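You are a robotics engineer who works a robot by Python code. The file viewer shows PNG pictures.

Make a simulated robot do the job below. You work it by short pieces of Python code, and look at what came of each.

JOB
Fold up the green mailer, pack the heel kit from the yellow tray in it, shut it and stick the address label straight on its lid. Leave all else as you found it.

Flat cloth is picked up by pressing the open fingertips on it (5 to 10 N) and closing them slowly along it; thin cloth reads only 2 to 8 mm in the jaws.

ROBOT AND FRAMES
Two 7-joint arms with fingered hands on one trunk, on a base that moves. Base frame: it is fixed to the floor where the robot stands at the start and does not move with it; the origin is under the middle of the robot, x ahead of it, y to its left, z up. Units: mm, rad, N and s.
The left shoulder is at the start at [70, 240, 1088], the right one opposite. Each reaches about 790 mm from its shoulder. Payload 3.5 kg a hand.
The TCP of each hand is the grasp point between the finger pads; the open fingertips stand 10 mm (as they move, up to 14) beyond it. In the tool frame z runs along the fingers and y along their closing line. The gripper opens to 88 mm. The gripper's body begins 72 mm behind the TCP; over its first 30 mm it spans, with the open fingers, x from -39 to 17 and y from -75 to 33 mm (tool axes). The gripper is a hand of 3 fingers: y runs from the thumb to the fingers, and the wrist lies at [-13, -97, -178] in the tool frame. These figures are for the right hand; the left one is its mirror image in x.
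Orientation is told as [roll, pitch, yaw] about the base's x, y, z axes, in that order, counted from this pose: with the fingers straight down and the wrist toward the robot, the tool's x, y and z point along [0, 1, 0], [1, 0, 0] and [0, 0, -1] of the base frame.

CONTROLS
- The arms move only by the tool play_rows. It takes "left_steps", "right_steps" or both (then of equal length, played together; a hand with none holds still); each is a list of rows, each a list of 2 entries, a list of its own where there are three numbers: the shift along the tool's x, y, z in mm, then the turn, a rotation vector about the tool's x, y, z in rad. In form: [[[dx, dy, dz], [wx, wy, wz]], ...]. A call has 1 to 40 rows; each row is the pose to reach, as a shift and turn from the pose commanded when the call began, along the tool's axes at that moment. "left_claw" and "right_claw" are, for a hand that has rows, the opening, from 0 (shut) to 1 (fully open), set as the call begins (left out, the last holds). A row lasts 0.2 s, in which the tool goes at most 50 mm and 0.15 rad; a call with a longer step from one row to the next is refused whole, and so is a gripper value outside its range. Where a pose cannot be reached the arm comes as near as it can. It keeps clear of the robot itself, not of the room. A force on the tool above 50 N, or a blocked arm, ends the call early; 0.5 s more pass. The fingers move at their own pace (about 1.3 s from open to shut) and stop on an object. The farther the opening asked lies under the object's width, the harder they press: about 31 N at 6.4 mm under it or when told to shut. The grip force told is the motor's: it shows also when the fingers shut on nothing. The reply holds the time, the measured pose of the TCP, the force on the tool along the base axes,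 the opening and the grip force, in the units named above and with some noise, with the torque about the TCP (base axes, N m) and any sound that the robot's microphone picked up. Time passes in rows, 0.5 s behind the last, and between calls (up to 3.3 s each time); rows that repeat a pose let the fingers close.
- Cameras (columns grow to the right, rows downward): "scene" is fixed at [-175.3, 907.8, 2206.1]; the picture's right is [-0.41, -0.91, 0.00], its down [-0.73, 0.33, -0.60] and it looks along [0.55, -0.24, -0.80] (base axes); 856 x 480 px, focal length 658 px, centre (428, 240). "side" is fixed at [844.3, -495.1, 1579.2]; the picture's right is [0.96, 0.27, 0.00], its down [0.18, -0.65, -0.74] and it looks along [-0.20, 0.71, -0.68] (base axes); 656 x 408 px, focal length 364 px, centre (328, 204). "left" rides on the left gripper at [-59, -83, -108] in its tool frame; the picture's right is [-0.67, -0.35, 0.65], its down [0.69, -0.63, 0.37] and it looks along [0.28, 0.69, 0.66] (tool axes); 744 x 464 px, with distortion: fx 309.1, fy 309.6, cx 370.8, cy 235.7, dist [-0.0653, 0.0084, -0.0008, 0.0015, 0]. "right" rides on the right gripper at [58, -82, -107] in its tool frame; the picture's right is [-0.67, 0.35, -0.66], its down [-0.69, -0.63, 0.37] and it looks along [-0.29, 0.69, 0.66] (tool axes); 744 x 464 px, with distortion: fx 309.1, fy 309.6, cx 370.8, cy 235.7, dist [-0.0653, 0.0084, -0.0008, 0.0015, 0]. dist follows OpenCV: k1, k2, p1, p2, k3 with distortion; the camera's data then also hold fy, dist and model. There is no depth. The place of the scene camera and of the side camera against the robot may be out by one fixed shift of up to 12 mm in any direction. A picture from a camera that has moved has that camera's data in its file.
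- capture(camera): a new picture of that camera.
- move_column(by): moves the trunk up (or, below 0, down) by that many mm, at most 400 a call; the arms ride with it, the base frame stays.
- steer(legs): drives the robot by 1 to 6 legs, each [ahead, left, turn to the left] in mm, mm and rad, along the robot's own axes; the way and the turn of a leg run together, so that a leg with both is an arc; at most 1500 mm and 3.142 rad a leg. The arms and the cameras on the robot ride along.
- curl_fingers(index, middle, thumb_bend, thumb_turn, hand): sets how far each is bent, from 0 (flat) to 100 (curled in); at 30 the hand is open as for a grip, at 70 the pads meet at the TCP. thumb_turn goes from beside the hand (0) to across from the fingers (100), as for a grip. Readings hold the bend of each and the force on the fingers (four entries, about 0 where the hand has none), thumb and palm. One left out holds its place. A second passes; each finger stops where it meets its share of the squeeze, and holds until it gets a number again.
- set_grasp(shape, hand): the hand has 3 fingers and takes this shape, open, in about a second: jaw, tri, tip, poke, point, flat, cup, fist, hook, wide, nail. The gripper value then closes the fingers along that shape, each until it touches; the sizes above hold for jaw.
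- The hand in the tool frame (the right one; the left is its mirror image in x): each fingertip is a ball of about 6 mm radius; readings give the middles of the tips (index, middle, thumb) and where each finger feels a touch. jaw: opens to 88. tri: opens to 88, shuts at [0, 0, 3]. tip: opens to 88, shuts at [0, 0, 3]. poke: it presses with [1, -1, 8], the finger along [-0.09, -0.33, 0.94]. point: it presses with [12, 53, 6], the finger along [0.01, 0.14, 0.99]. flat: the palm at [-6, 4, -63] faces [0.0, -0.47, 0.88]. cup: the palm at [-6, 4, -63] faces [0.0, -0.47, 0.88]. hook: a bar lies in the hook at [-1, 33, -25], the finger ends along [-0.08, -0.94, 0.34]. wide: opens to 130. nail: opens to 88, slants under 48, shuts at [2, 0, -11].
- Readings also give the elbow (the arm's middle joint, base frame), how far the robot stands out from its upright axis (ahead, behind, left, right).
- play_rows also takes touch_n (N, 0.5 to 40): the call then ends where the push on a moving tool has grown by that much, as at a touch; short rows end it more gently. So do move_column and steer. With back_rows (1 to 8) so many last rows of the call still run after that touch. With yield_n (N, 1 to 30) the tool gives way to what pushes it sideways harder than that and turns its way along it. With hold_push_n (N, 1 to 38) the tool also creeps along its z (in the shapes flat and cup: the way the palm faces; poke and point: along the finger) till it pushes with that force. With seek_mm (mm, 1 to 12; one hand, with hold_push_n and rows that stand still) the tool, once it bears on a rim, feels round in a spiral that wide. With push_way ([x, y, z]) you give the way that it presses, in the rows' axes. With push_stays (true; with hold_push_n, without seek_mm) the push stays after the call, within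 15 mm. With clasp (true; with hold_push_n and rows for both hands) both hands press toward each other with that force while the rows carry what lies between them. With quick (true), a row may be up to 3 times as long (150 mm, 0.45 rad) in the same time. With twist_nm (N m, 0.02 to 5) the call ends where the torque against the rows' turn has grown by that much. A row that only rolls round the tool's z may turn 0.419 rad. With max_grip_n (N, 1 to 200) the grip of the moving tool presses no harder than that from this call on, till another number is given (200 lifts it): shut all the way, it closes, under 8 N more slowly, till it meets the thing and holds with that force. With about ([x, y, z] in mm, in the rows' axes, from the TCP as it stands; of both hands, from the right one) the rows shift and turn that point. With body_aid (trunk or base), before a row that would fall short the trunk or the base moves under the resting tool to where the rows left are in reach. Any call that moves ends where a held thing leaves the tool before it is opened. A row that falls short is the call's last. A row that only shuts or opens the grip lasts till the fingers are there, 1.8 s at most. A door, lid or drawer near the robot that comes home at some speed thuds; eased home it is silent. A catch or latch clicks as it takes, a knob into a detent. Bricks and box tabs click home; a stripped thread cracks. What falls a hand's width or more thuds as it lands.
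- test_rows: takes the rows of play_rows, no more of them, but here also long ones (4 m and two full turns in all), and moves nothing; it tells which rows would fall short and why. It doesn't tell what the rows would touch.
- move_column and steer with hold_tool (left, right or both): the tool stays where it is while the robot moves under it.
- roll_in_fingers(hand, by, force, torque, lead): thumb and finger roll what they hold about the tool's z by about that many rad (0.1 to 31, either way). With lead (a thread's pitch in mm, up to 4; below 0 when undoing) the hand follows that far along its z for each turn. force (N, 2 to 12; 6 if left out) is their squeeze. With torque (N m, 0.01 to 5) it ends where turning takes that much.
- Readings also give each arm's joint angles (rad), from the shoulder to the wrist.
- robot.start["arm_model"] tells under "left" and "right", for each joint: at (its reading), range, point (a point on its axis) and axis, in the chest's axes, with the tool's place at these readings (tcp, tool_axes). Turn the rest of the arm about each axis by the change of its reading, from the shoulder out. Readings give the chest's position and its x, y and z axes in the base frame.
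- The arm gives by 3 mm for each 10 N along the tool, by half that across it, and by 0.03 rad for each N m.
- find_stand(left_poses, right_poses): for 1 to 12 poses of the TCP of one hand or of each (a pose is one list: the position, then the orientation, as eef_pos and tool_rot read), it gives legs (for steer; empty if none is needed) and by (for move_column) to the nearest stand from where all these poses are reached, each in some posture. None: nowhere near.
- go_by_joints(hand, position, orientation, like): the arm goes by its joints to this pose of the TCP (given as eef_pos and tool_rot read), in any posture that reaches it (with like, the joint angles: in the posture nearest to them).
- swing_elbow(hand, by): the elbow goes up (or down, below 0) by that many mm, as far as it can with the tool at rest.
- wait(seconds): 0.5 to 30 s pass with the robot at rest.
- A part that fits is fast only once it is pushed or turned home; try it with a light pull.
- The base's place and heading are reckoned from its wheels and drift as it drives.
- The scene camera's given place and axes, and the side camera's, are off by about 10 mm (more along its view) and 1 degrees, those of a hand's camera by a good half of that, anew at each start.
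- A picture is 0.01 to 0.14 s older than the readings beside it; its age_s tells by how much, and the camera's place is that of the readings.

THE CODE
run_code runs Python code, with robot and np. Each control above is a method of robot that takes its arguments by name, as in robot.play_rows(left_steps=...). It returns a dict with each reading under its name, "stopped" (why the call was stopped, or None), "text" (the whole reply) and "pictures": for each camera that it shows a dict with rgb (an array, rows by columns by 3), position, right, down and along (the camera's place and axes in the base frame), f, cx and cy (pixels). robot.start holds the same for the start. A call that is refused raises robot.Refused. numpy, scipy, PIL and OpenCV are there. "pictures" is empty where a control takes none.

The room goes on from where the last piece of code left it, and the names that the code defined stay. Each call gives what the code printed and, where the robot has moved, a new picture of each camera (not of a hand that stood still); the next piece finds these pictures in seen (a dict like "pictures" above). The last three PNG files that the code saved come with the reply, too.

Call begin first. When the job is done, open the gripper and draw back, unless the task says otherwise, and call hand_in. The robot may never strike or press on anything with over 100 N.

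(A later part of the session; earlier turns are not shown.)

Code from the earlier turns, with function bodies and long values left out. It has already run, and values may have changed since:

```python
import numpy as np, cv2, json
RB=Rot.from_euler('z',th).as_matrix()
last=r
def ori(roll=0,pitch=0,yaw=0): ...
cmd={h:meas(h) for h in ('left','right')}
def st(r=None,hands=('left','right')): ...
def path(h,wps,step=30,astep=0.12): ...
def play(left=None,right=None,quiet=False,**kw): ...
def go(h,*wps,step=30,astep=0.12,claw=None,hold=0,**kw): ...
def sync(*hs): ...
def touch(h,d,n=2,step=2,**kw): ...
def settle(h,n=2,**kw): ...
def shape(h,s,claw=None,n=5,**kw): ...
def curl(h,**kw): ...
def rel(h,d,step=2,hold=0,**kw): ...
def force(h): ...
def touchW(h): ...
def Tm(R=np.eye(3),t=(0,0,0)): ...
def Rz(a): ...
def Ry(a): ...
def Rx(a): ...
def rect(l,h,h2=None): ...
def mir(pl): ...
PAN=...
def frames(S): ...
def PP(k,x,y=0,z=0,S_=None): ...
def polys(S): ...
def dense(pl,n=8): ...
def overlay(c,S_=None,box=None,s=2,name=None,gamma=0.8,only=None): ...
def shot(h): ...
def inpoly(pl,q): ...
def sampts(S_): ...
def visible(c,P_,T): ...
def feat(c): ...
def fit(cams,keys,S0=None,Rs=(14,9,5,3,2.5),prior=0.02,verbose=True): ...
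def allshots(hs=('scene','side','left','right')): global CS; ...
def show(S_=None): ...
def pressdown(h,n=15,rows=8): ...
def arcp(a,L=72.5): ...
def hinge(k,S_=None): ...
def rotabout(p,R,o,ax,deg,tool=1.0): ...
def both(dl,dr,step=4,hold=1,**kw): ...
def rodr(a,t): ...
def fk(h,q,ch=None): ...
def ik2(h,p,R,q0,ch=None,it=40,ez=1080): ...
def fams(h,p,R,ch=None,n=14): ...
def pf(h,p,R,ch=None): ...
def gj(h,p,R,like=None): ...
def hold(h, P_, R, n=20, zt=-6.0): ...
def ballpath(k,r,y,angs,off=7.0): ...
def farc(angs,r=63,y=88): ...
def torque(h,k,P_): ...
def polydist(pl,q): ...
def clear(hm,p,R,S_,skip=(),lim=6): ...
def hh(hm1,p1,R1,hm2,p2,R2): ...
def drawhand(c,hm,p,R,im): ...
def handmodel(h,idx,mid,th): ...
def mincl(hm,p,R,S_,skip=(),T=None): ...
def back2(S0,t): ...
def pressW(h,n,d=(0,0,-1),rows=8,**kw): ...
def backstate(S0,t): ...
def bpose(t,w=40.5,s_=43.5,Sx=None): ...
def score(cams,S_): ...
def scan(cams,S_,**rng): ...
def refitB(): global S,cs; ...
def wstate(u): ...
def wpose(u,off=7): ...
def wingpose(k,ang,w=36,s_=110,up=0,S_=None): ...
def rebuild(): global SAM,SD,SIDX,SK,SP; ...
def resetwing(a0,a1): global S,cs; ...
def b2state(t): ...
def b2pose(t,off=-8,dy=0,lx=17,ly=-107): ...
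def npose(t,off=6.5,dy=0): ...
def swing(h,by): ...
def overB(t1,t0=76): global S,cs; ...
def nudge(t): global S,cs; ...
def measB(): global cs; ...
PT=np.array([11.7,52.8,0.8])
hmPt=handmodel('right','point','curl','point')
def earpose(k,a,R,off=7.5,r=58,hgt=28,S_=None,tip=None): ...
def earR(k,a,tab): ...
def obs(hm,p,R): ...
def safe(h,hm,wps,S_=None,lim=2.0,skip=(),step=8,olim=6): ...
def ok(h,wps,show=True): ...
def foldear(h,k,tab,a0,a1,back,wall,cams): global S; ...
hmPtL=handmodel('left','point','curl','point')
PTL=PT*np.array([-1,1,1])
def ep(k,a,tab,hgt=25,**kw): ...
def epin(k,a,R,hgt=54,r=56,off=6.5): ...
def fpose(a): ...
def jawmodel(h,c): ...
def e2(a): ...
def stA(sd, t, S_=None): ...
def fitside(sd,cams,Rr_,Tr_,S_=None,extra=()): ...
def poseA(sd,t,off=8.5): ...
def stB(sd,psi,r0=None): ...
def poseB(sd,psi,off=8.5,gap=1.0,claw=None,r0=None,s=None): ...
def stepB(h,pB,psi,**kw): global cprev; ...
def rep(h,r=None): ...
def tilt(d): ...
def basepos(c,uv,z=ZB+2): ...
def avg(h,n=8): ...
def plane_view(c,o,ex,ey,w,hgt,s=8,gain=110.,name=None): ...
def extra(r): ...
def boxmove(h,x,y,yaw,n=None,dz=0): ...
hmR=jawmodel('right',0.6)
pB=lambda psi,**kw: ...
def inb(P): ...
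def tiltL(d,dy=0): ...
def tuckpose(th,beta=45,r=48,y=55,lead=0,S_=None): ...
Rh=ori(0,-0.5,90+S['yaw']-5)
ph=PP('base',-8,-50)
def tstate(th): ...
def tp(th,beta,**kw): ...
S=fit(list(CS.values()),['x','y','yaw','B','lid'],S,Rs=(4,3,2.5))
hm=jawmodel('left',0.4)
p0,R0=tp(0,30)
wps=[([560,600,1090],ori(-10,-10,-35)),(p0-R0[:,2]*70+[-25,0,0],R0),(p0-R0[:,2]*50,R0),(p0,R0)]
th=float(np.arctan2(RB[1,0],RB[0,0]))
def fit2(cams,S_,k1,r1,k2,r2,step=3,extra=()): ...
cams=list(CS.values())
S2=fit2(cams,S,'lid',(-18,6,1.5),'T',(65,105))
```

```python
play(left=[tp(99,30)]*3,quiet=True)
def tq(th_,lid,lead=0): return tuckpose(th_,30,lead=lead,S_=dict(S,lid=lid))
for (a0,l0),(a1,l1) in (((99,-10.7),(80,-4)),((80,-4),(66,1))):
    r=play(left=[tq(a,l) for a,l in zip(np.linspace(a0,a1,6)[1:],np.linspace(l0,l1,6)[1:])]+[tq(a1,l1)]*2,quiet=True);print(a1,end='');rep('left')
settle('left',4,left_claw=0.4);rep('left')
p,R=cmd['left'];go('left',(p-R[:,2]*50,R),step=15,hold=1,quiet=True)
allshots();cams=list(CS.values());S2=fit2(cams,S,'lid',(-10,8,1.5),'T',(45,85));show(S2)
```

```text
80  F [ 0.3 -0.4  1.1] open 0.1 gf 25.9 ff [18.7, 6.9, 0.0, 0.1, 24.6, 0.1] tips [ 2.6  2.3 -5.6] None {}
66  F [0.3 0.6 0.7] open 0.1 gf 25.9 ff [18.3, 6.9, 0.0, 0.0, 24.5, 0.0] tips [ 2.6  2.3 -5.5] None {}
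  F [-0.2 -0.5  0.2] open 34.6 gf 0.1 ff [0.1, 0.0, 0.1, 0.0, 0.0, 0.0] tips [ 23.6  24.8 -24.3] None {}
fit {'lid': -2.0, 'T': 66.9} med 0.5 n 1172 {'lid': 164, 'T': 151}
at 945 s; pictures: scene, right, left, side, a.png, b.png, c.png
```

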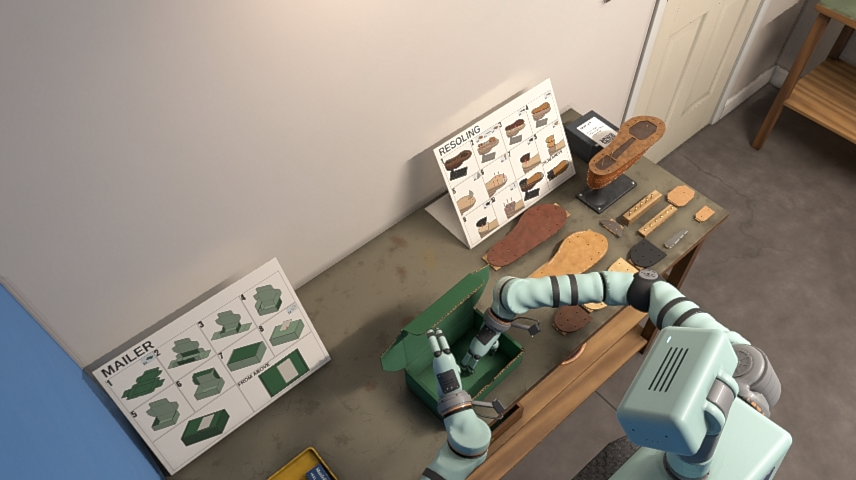

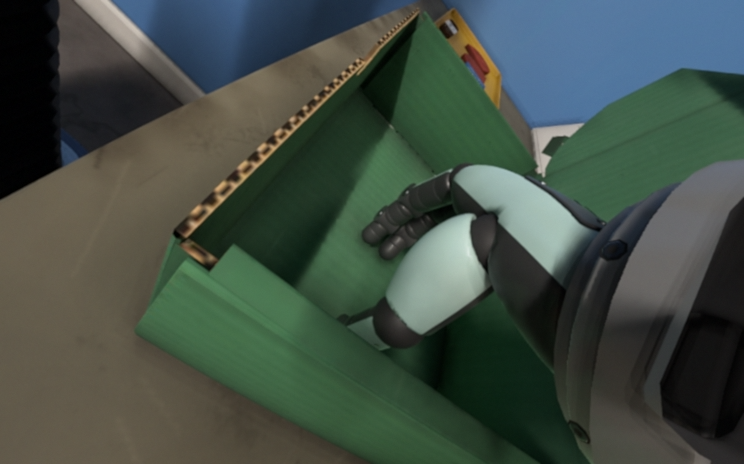

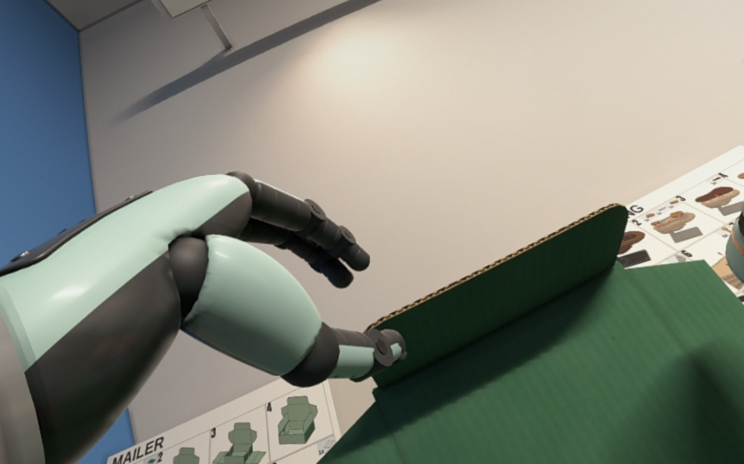

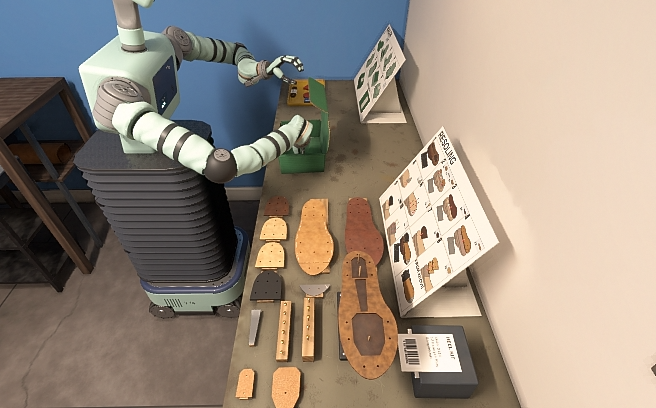

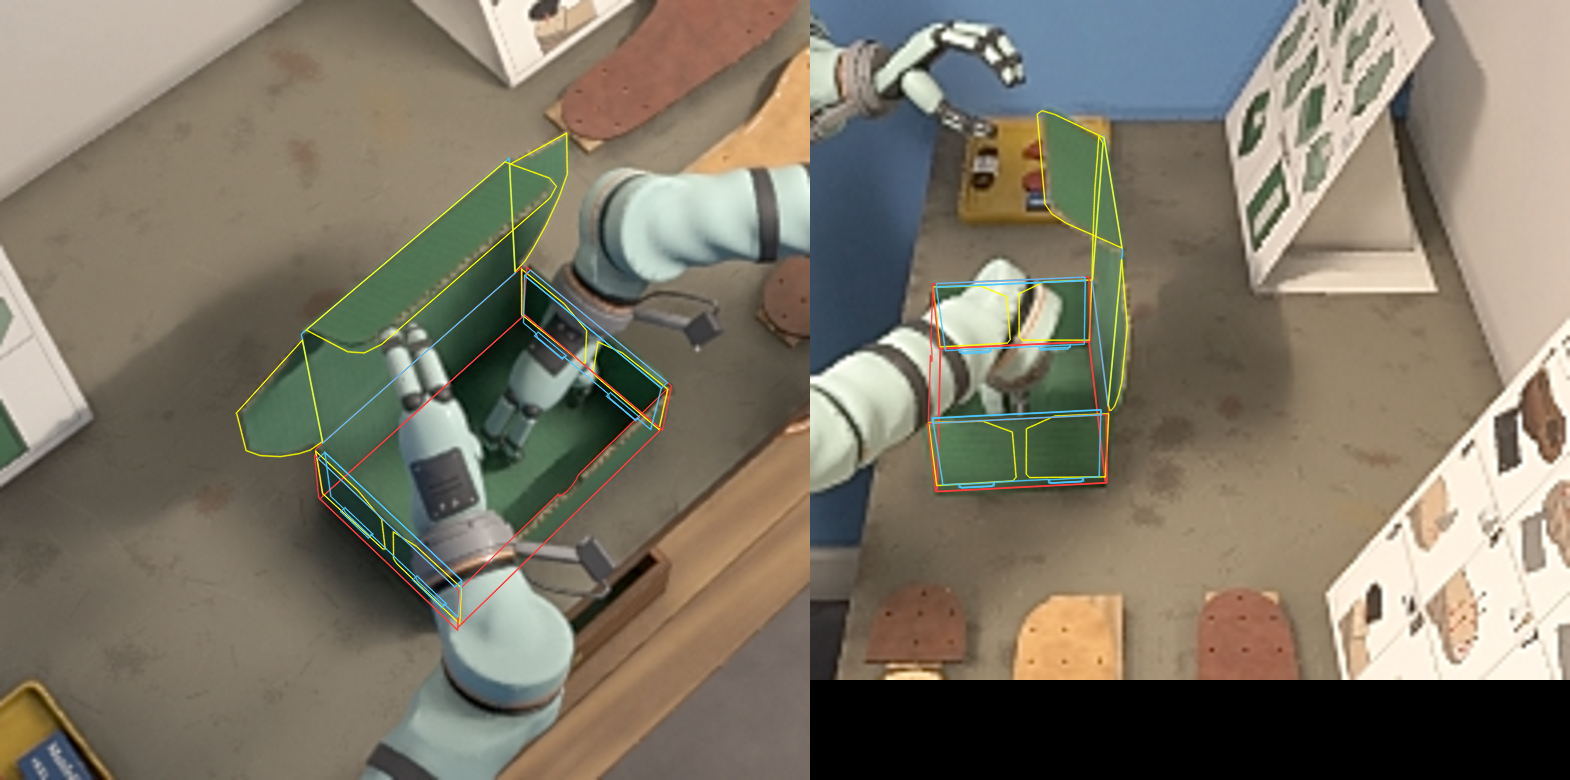

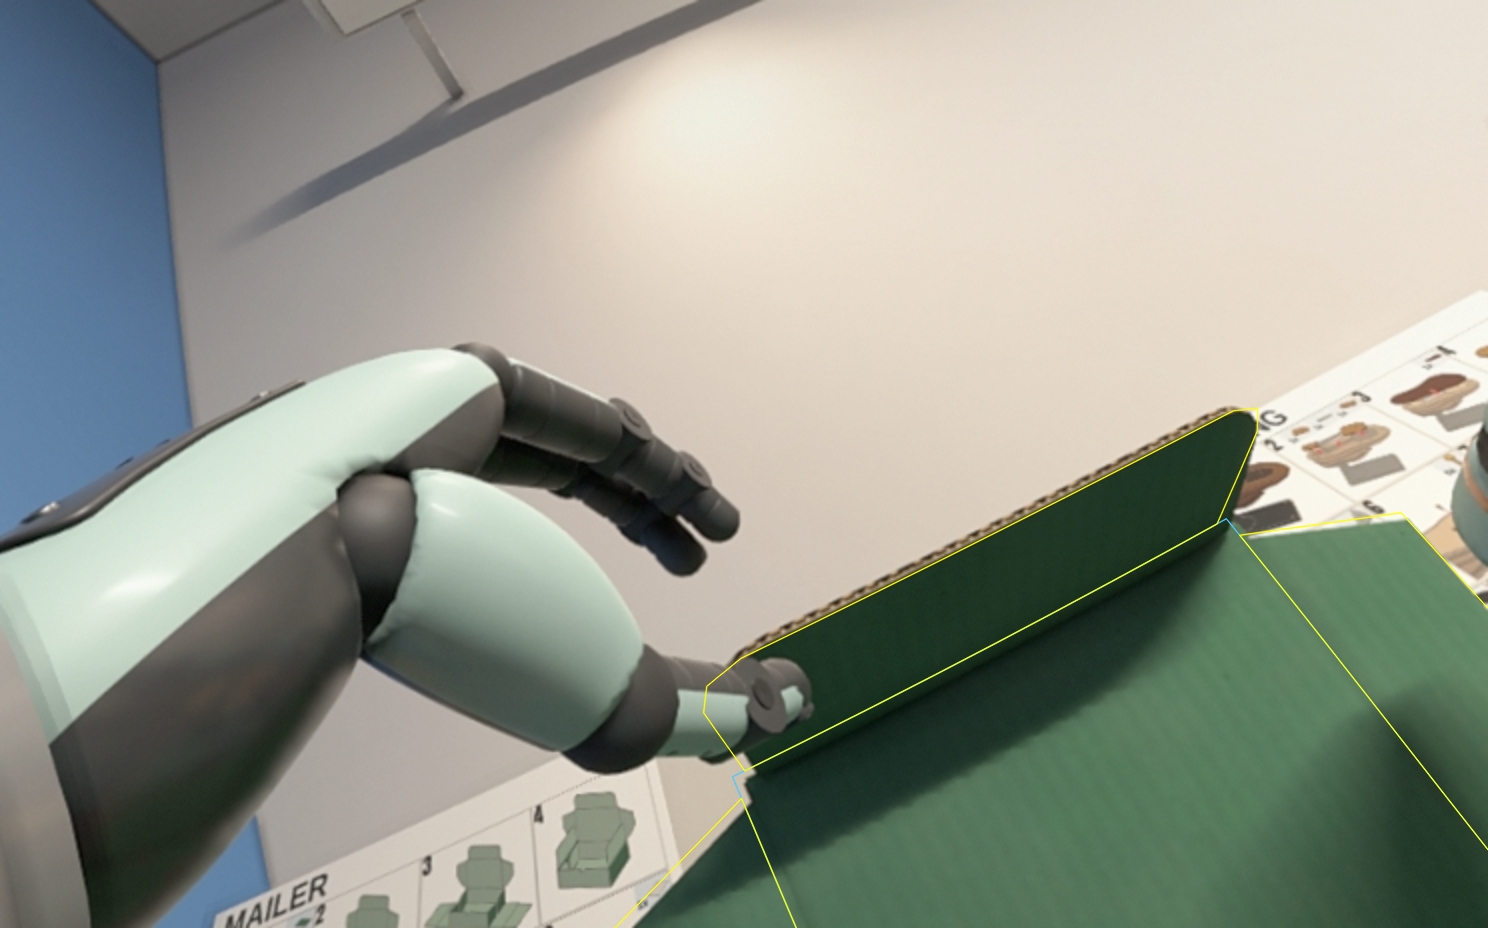

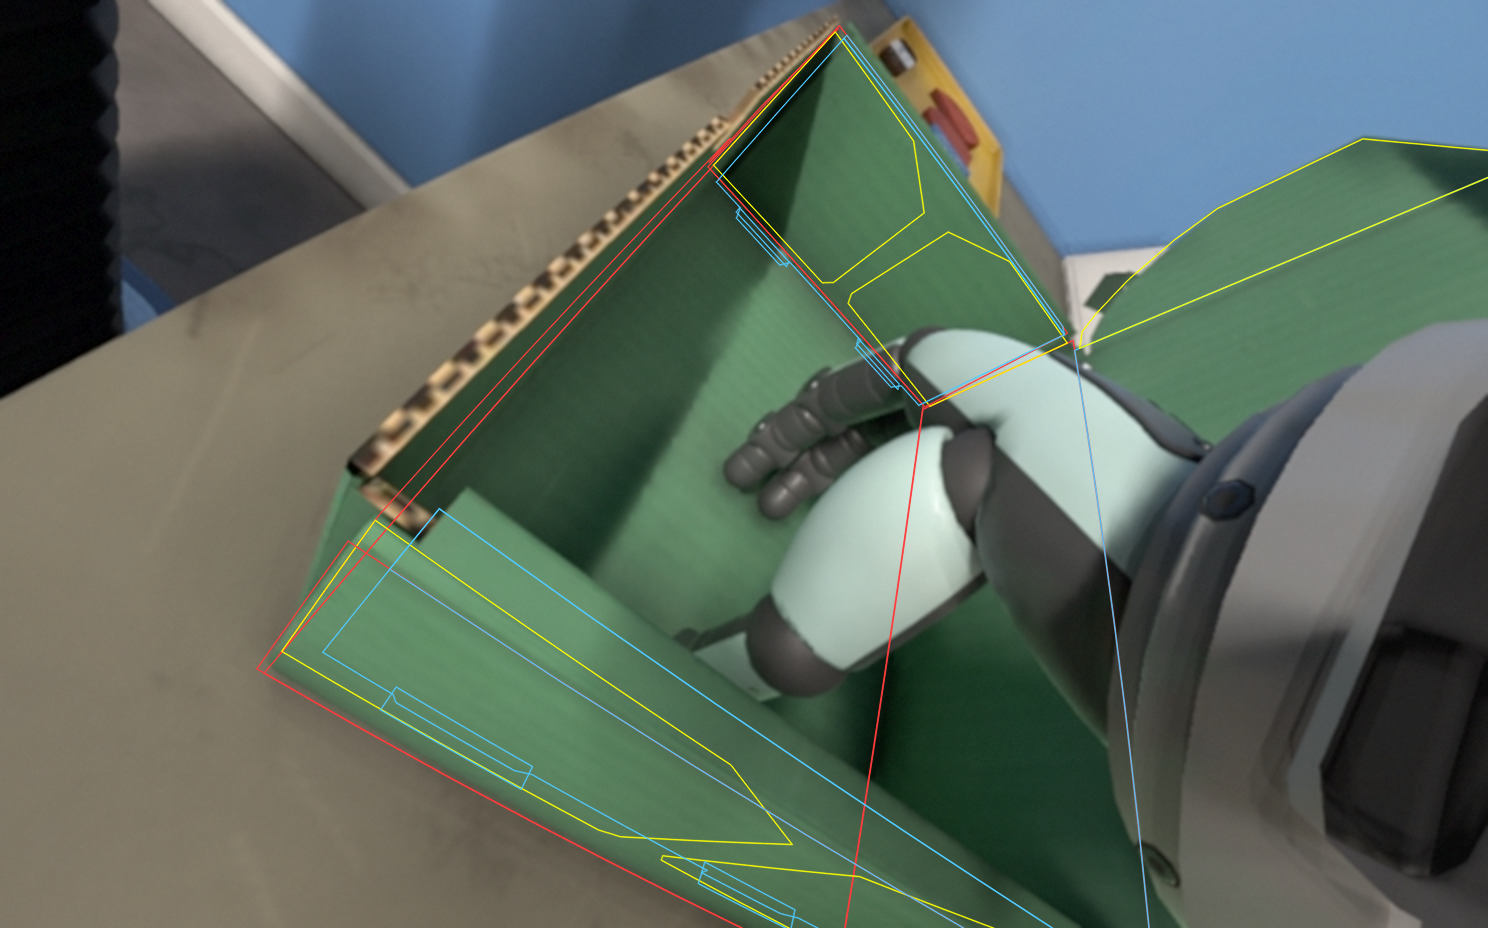

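```python
import inspect
S=dict(S2)
print({k:round(v,1) for k,v in S.items()})
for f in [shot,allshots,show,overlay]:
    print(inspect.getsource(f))
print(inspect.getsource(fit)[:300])
allshots();show(S);st()
```

```text
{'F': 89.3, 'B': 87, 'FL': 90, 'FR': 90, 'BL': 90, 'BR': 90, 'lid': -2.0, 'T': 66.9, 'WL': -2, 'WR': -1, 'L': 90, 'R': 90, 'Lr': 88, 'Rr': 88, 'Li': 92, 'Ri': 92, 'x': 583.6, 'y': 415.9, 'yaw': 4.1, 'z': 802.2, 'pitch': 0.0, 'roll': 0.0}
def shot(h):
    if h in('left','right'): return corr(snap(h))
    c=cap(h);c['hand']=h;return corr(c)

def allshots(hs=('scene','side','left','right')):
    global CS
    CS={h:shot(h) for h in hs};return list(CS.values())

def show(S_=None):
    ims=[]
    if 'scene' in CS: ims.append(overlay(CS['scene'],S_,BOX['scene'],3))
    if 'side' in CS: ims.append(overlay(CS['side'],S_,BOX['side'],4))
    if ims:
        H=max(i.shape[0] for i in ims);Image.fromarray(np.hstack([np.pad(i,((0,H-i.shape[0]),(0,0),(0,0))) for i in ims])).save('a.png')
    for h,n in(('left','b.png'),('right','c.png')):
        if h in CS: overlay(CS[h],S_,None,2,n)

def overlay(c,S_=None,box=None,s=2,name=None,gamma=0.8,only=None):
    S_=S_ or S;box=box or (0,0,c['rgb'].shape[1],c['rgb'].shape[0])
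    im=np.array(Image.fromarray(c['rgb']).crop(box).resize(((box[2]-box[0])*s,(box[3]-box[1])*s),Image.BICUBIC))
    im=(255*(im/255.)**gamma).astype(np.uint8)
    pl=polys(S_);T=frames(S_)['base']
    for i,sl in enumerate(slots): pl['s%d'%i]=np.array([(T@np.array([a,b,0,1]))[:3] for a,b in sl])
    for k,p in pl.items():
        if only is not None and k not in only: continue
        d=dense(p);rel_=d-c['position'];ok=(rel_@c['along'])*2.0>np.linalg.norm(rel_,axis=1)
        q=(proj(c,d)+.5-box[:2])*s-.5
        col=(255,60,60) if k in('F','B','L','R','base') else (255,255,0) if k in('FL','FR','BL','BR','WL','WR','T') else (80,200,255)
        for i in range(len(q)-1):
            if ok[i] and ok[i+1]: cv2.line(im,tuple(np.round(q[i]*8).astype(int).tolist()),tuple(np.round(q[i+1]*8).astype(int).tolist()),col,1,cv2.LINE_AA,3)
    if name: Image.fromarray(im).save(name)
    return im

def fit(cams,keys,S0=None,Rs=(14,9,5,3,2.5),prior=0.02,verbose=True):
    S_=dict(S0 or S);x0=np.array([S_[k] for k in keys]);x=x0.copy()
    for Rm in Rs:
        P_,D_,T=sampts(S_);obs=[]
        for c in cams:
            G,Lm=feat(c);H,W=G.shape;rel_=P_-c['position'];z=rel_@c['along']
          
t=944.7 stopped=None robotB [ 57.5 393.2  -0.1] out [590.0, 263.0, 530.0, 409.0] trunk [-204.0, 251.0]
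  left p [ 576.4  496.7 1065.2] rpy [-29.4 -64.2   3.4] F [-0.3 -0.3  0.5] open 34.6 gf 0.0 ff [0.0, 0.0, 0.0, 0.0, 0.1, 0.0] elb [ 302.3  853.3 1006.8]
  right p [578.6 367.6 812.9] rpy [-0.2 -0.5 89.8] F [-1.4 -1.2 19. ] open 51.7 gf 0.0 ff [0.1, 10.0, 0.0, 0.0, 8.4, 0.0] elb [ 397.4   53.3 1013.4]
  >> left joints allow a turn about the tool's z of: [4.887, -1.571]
at 945 s; pictures: a.png, b.png, c.png
```

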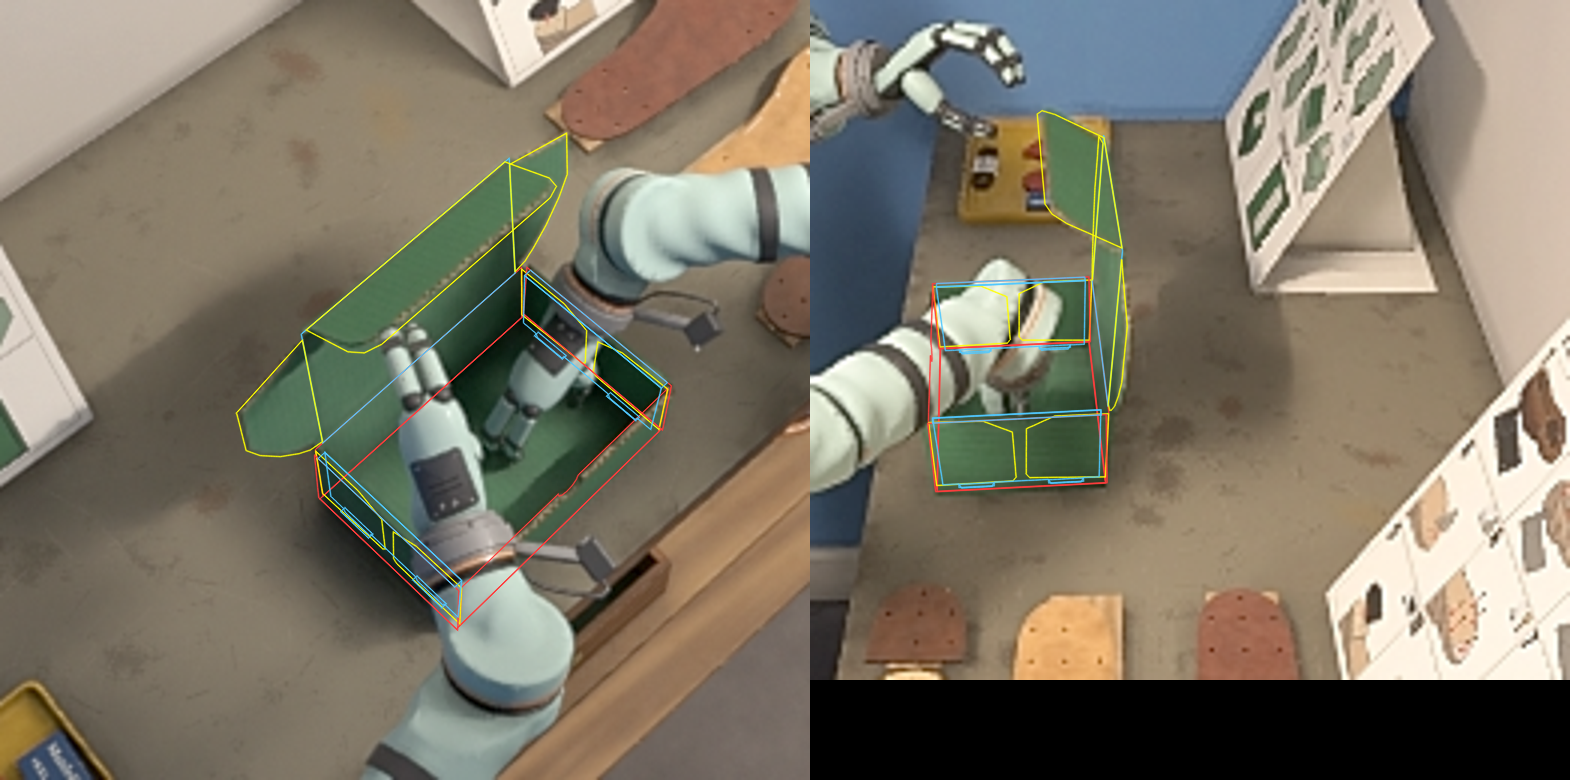

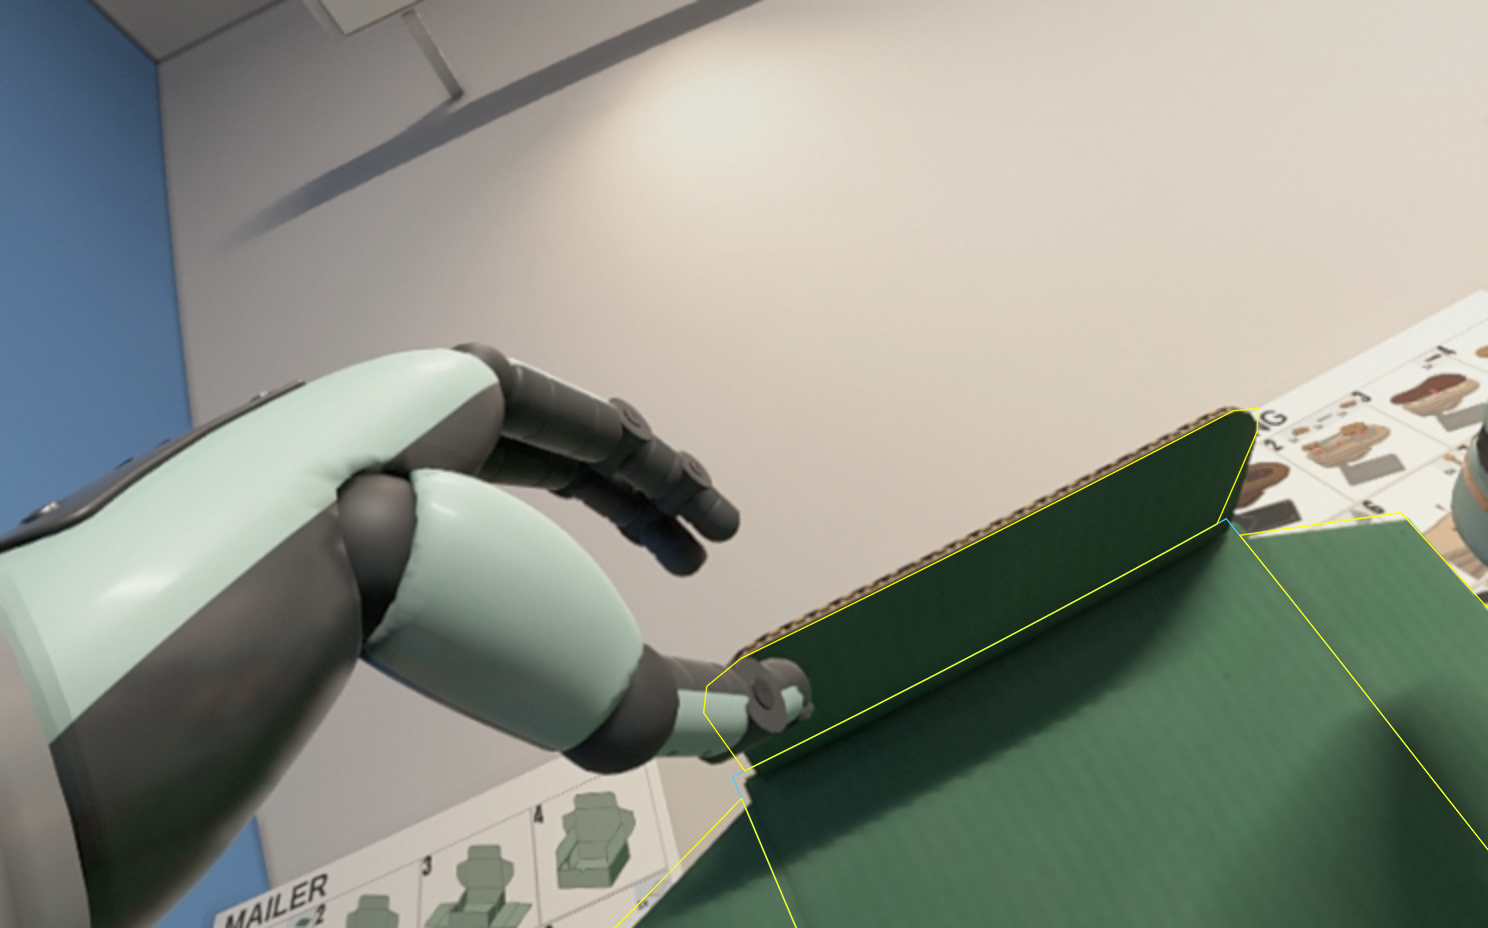

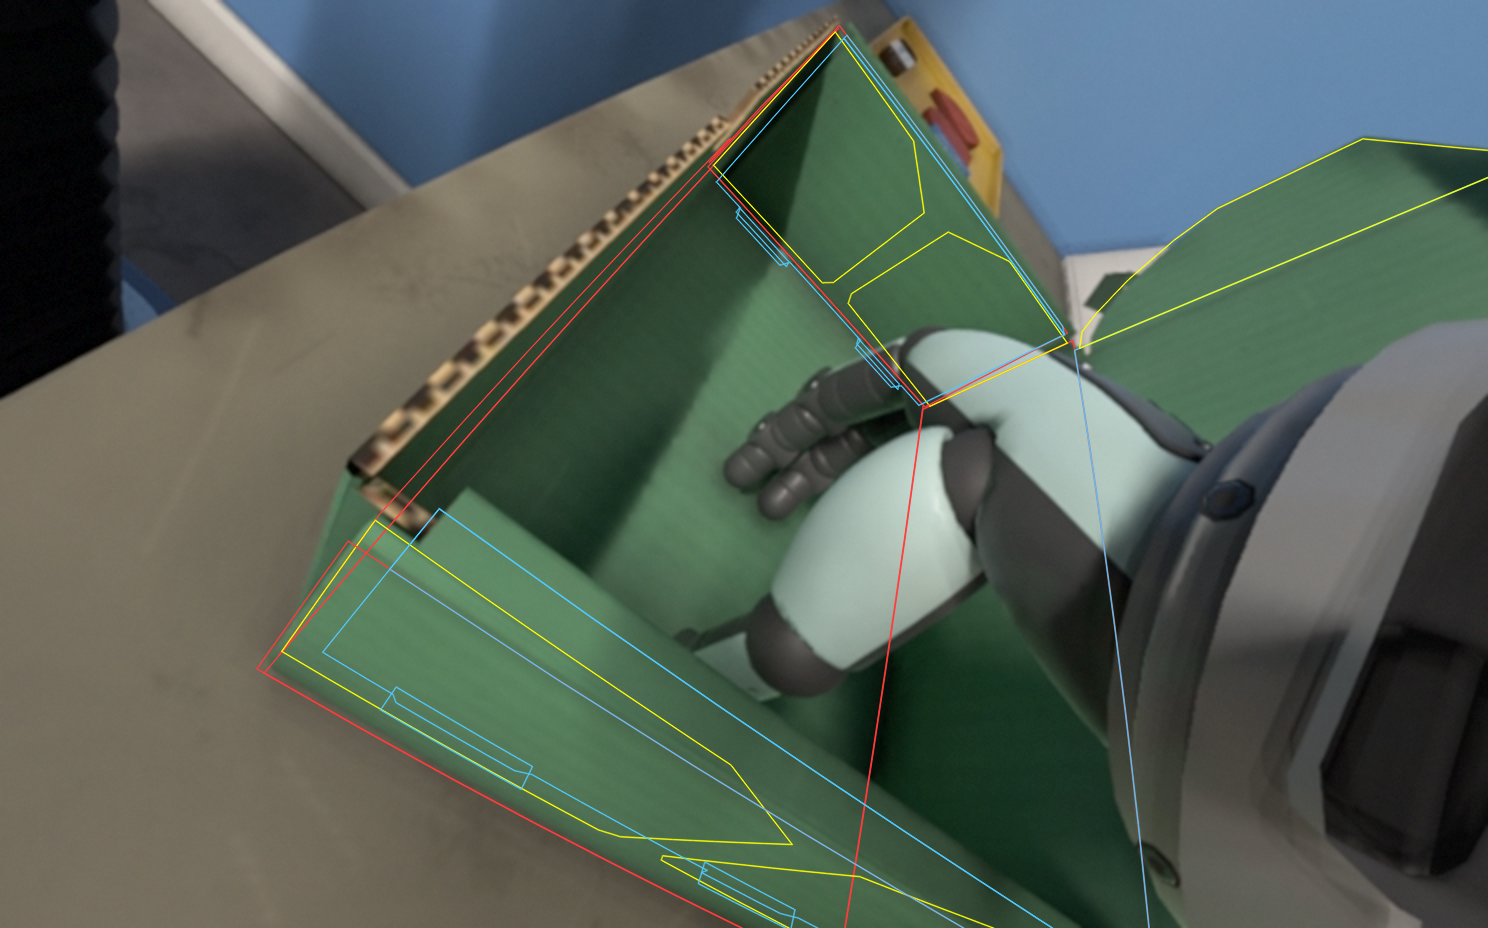

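```python
def wclear(hm,p,R,k,S_,parts=('idx','idxtip')):
    P_,nm=hm;m=np.isin(nm,parts);W=p+P_[m,:3]@R.T;T=frames(S_)[k]
    return (polydist(PAN[k][3],(W-T[:3,3])@T[:3,:3])-P_[m,3]).min()
def wp(k,a,R,r=48,al=56,S_=None,gap=1.5):
    S_=dict(S_ or S,**{k:a});sg=-1 if k=='WL' else 1;hm=hmPtL if k=='WL' else hmPt;tip=PTL if k=='WL' else PT
    for off in np.arange(40,5,-.5):
        p=PP(k,r,sg*al,-off,S_)-R@tip
        if wclear(hm,p,R,k,S_)<=gap: break
    return p,R
q0=np.array(last['left_joint angles']);print(q0)
for o in [(0,-45,-70),(0,-60,-70),(0,-45,-90),(0,-60,-90),(0,-30,-70),(0,-60,-55),(0,-45,-55),(20,-45,-55),(-20,-45,-70)]:
    R=ori(*o);out=[]
    for a in(-15,0,45,90,135):
        p,R=wp('WL',a,R,S_=dict(S,lid=-2)) if a>=0 else (wp('WL',0,R)[0]+[15,0,0],R)
        q,e,mg,el=ik2('left',p,R,np.r_[q0[:4],2.0,-1.2,-.5],None,it=60)
        out.append((round(mincl(hmPtL,p,R,dict(S,WL=max(a,0)),skip=('idx','idxtip')),0),round(e,0),round(mg,2)))
    print(o,[tuple(map(float,x)) for x in out])
```

```text
[ 0.8  1.  -0.8  2.4 -0.3 -1.1  2.1]
(0, -45, -70) [(16.0, 0.0, 0.33), (12.0, 0.0, 0.23), (22.0, 0.0, 0.12), (32.0, 0.0, 0.14), (21.0, 0.0, 0.18)]
(0, -60, -70) [(19.0, 0.0, 0.61), (15.0, 0.0, 0.61), (23.0, 0.0, 0.08), (31.0, 0.0, 0.02), (19.0, 0.0, 0.06)]
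(0, -45, -90) [(23.0, 33.0, 0.02), (15.0, 18.0, 0.04), (27.0, 0.0, 0.37), (34.0, 0.0, 0.14), (7.0, 0.0, 0.2)]
(0, -60, -90) [(25.0, 56.0, 0.08), (18.0, 41.0, 0.09), (27.0, 3.0, 0.19), (33.0, 0.0, 0.33), (5.0, 0.0, 0.48)]
(0, -30, -70) [(13.0, 0.0, 0.36), (8.0, 0.0, 0.32), (19.0, 0.0, 0.31), (32.0, 0.0, 0.36), (21.0, 0.0, 0.42)]
(0, -60, -55) [(15.0, 0.0, 0.21), (11.0, 0.0, 0.15), (20.0, 0.0, 0.09), (29.0, 0.0, 0.12), (21.0, 0.0, 0.18)]
(0, -45, -55) [(12.0, 0.0, 0.25), (9.0, 0.0, 0.25), (18.0, 0.0, 0.27), (29.0, 0.0, 0.36), (30.0, 0.0, 0.44)]
(20, -45, -55) [(18.0, 0.0, 0.52), (8.0, 0.0, 0.55), (17.0, 0.0, 0.65), (26.0, 0.0, 0.53), (34.0, 0.0, 0.54)]
(-20, -45, -70) [(19.0, 18.0, 0.01), (14.0, 6.0, 0.05), (25.0, 0.0, 0.26), (34.0, 0.0, 0.09), (11.0, 0.0, 0.13)]
at 945 s; pictures: none, as the robot has not moved
```

```python
RW=ori(12,-38,-62)
sync('left')
hm=jawmodel('left',.4)
p0,_=wp('WL',0,RW);print(p0)
wps=[(np.array([545,560,1075.]),ori(-15,-55,-10)),(np.array([590,680,1030.]),RW)]
safe('left',hm,wps,lim=8)
go('left',*wps);print(last['left_joint angles'])
shape('left','point')
print(last['left_fingertips'])
p1=p0+[22,55,15]
wps=[(np.array([p1[0],p1[1]+10,1000.]),RW),(p1,RW),(p0+[14,0,0],RW)]
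safe('left',hmPtL,wps,lim=5)
go('left',*wps,step=20,hold=2);print(last['left_joint angles'])
allshots();show(S)
```

```text
[668.3 620.5 899.3]
min clearance 30.8 (201.1, 'cardM', 'mid')
t=947.7 stopped=None robotB [ 57.6 393.2  -0.1] out [590.0, 263.0, 595.0, 408.0] trunk [-204.0, 251.0]
  left p [ 590.2  679.4 1027.7] rpy [ 12.  -38.3 -62. ] F [-0.1  0.   0. ] open 34.6 gf 0.2 ff [0.0, 0.0, 0.0, 0.0, 0.1, 0.1] elb [ 206.1  921.1 1104.1]
  >> left joints allow a turn about the tool's z of: [6.283, -0.524]
[0.531, 1.482, -0.34, 1.812, -0.747, 0.635, 1.702]
[[-11.6, 52.8, 0.8], [8.9, -7.1, -42.5], [-17.7, 34.2, -18.4]]
min clearance 10.5 (103.1, 'tray', 'cam')
t=953.0 stopped=None robotB [ 57.6 393.2  -0.1] out [644.0, 263.0, 534.0, 409.0] trunk [-204.0, 251.0]
  left p [681.6 618.4 898.4] rpy [ 12.  -38.3 -62. ] F [-0.9  0.3  0.1] open 0.0 gf 0.0 ff [0.0, 0.0, 0.0, 0.0, 0.0, 0.0] elb [ 295.7  852.2 1006.5]
  >> left joints allow a turn about the tool's z of: [4.363, -2.269]
[0.791, 1.023, -0.635, 1.412, -0.942, 0.632, 1.543]
at 953 s; pictures: scene, left, side, a.png, b.png, c.png
```

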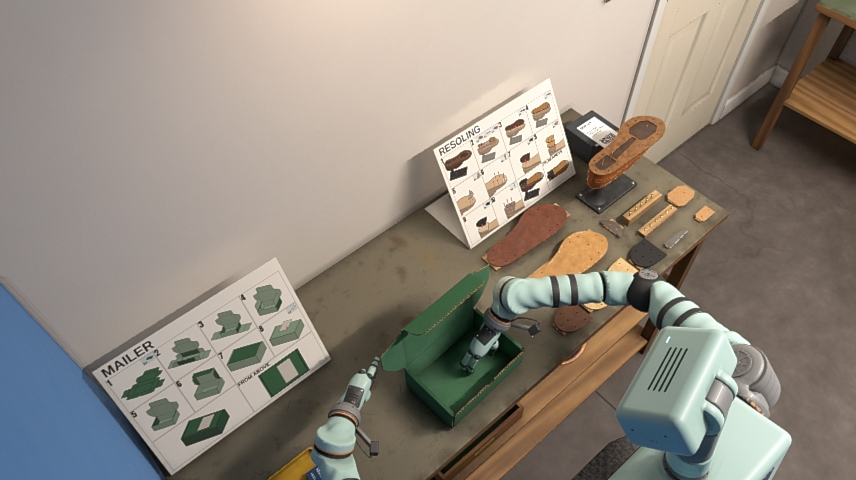

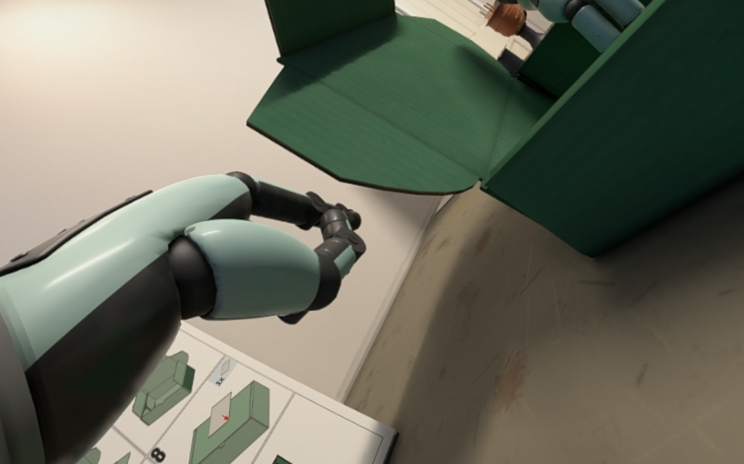

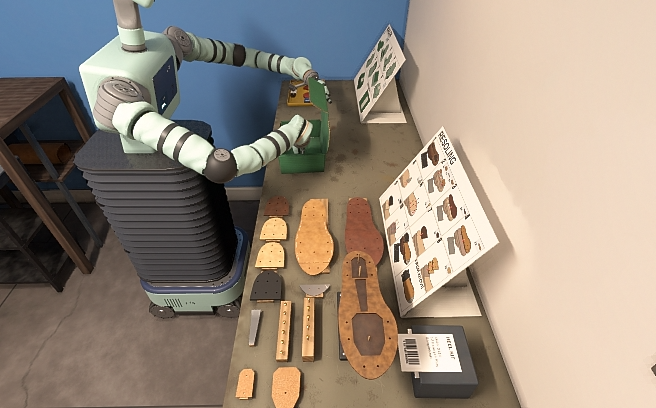

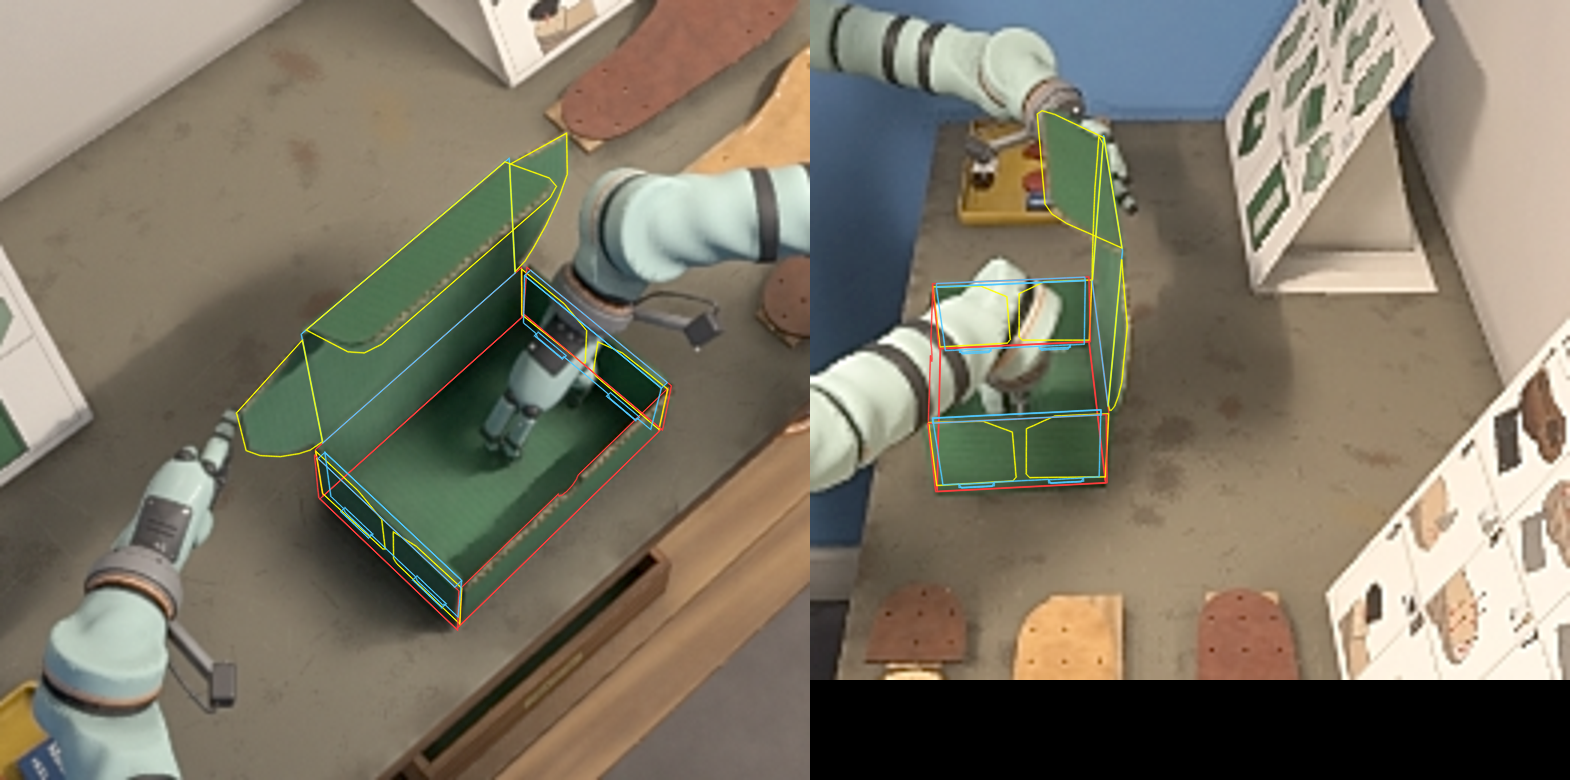

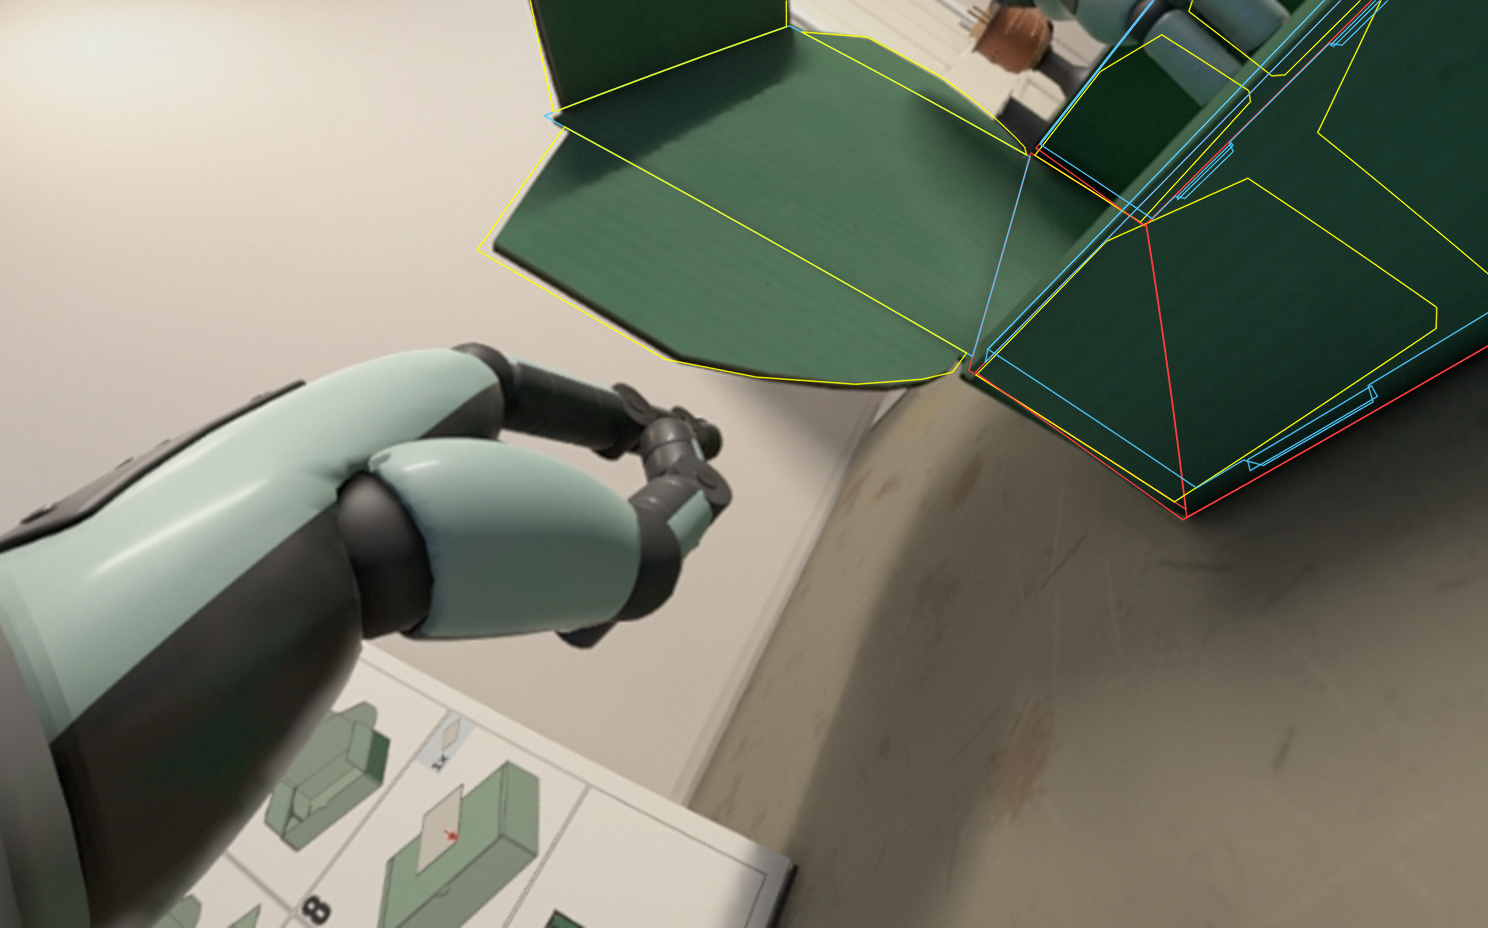

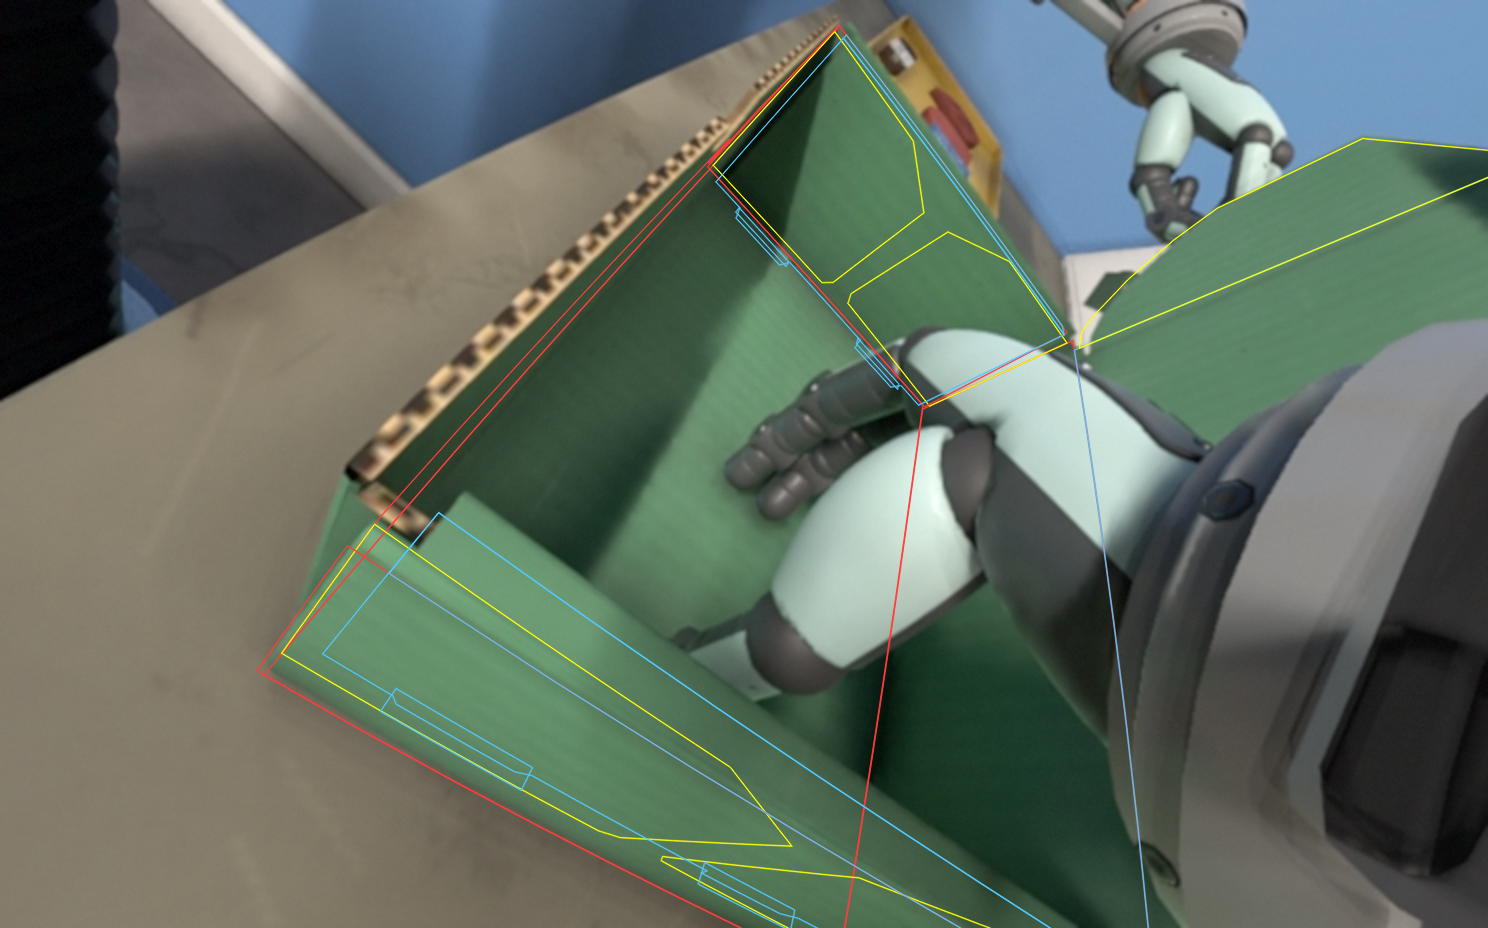

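```python
def wpath(k,R,As,lids):
    return [wp(k,a,R,S_=dict(S,lid=l)) for a,l in zip(As,lids)]
As=np.linspace(0,52,9);L=np.interp(As,[0,25,60],[-2,4,4])
play(left=path('left',wpath('WL',RW,As,L),step=8)+[wp('WL',52,RW,S_=dict(S,lid=4))]*3);print(touchW('left'))
cs=allshots();S2=fit2(cs,S,'lid',(-6,30,2),'WL',(10,70));S2=fit(cs,['lid','WL','T','x','y','yaw'],S2,Rs=(3,2.5));show(S2)
```

```text
t=956.6 stopped=None robotB [ 57.5 393.2  -0.1] out [590.0, 263.0, 572.0, 409.0] trunk [-204.0, 251.0]
  left p [608.3 604.  900.1] rpy [ 11.8 -38.6 -61.7] F [0.9 1.6 0.5] open 80.4 gf 0.1 ff [2.0, 0.0, 0.0, 0.0, 0.0, 0.0] elb [ 245.   893.6 1020.8]
  >> left joints allow a turn about the tool's z of: [4.189, -2.793]
[[615.4, 557.7, 931.9], None, None]
fit {'lid': 9.7, 'WL': 42.8} med 0.6 n 1703 {'lid': 229, 'WL': 145}
fit {'lid': 9.7, 'WL': 42.7, 'T': 64.8, 'x': 583.4, 'y': 415.6, 'yaw': 3.9} med 0.54 n 1701 {'lid': 231, 'WL': 147, 'T': 166}
at 957 s; pictures: scene, left, side, a.png, b.png, c.png
```

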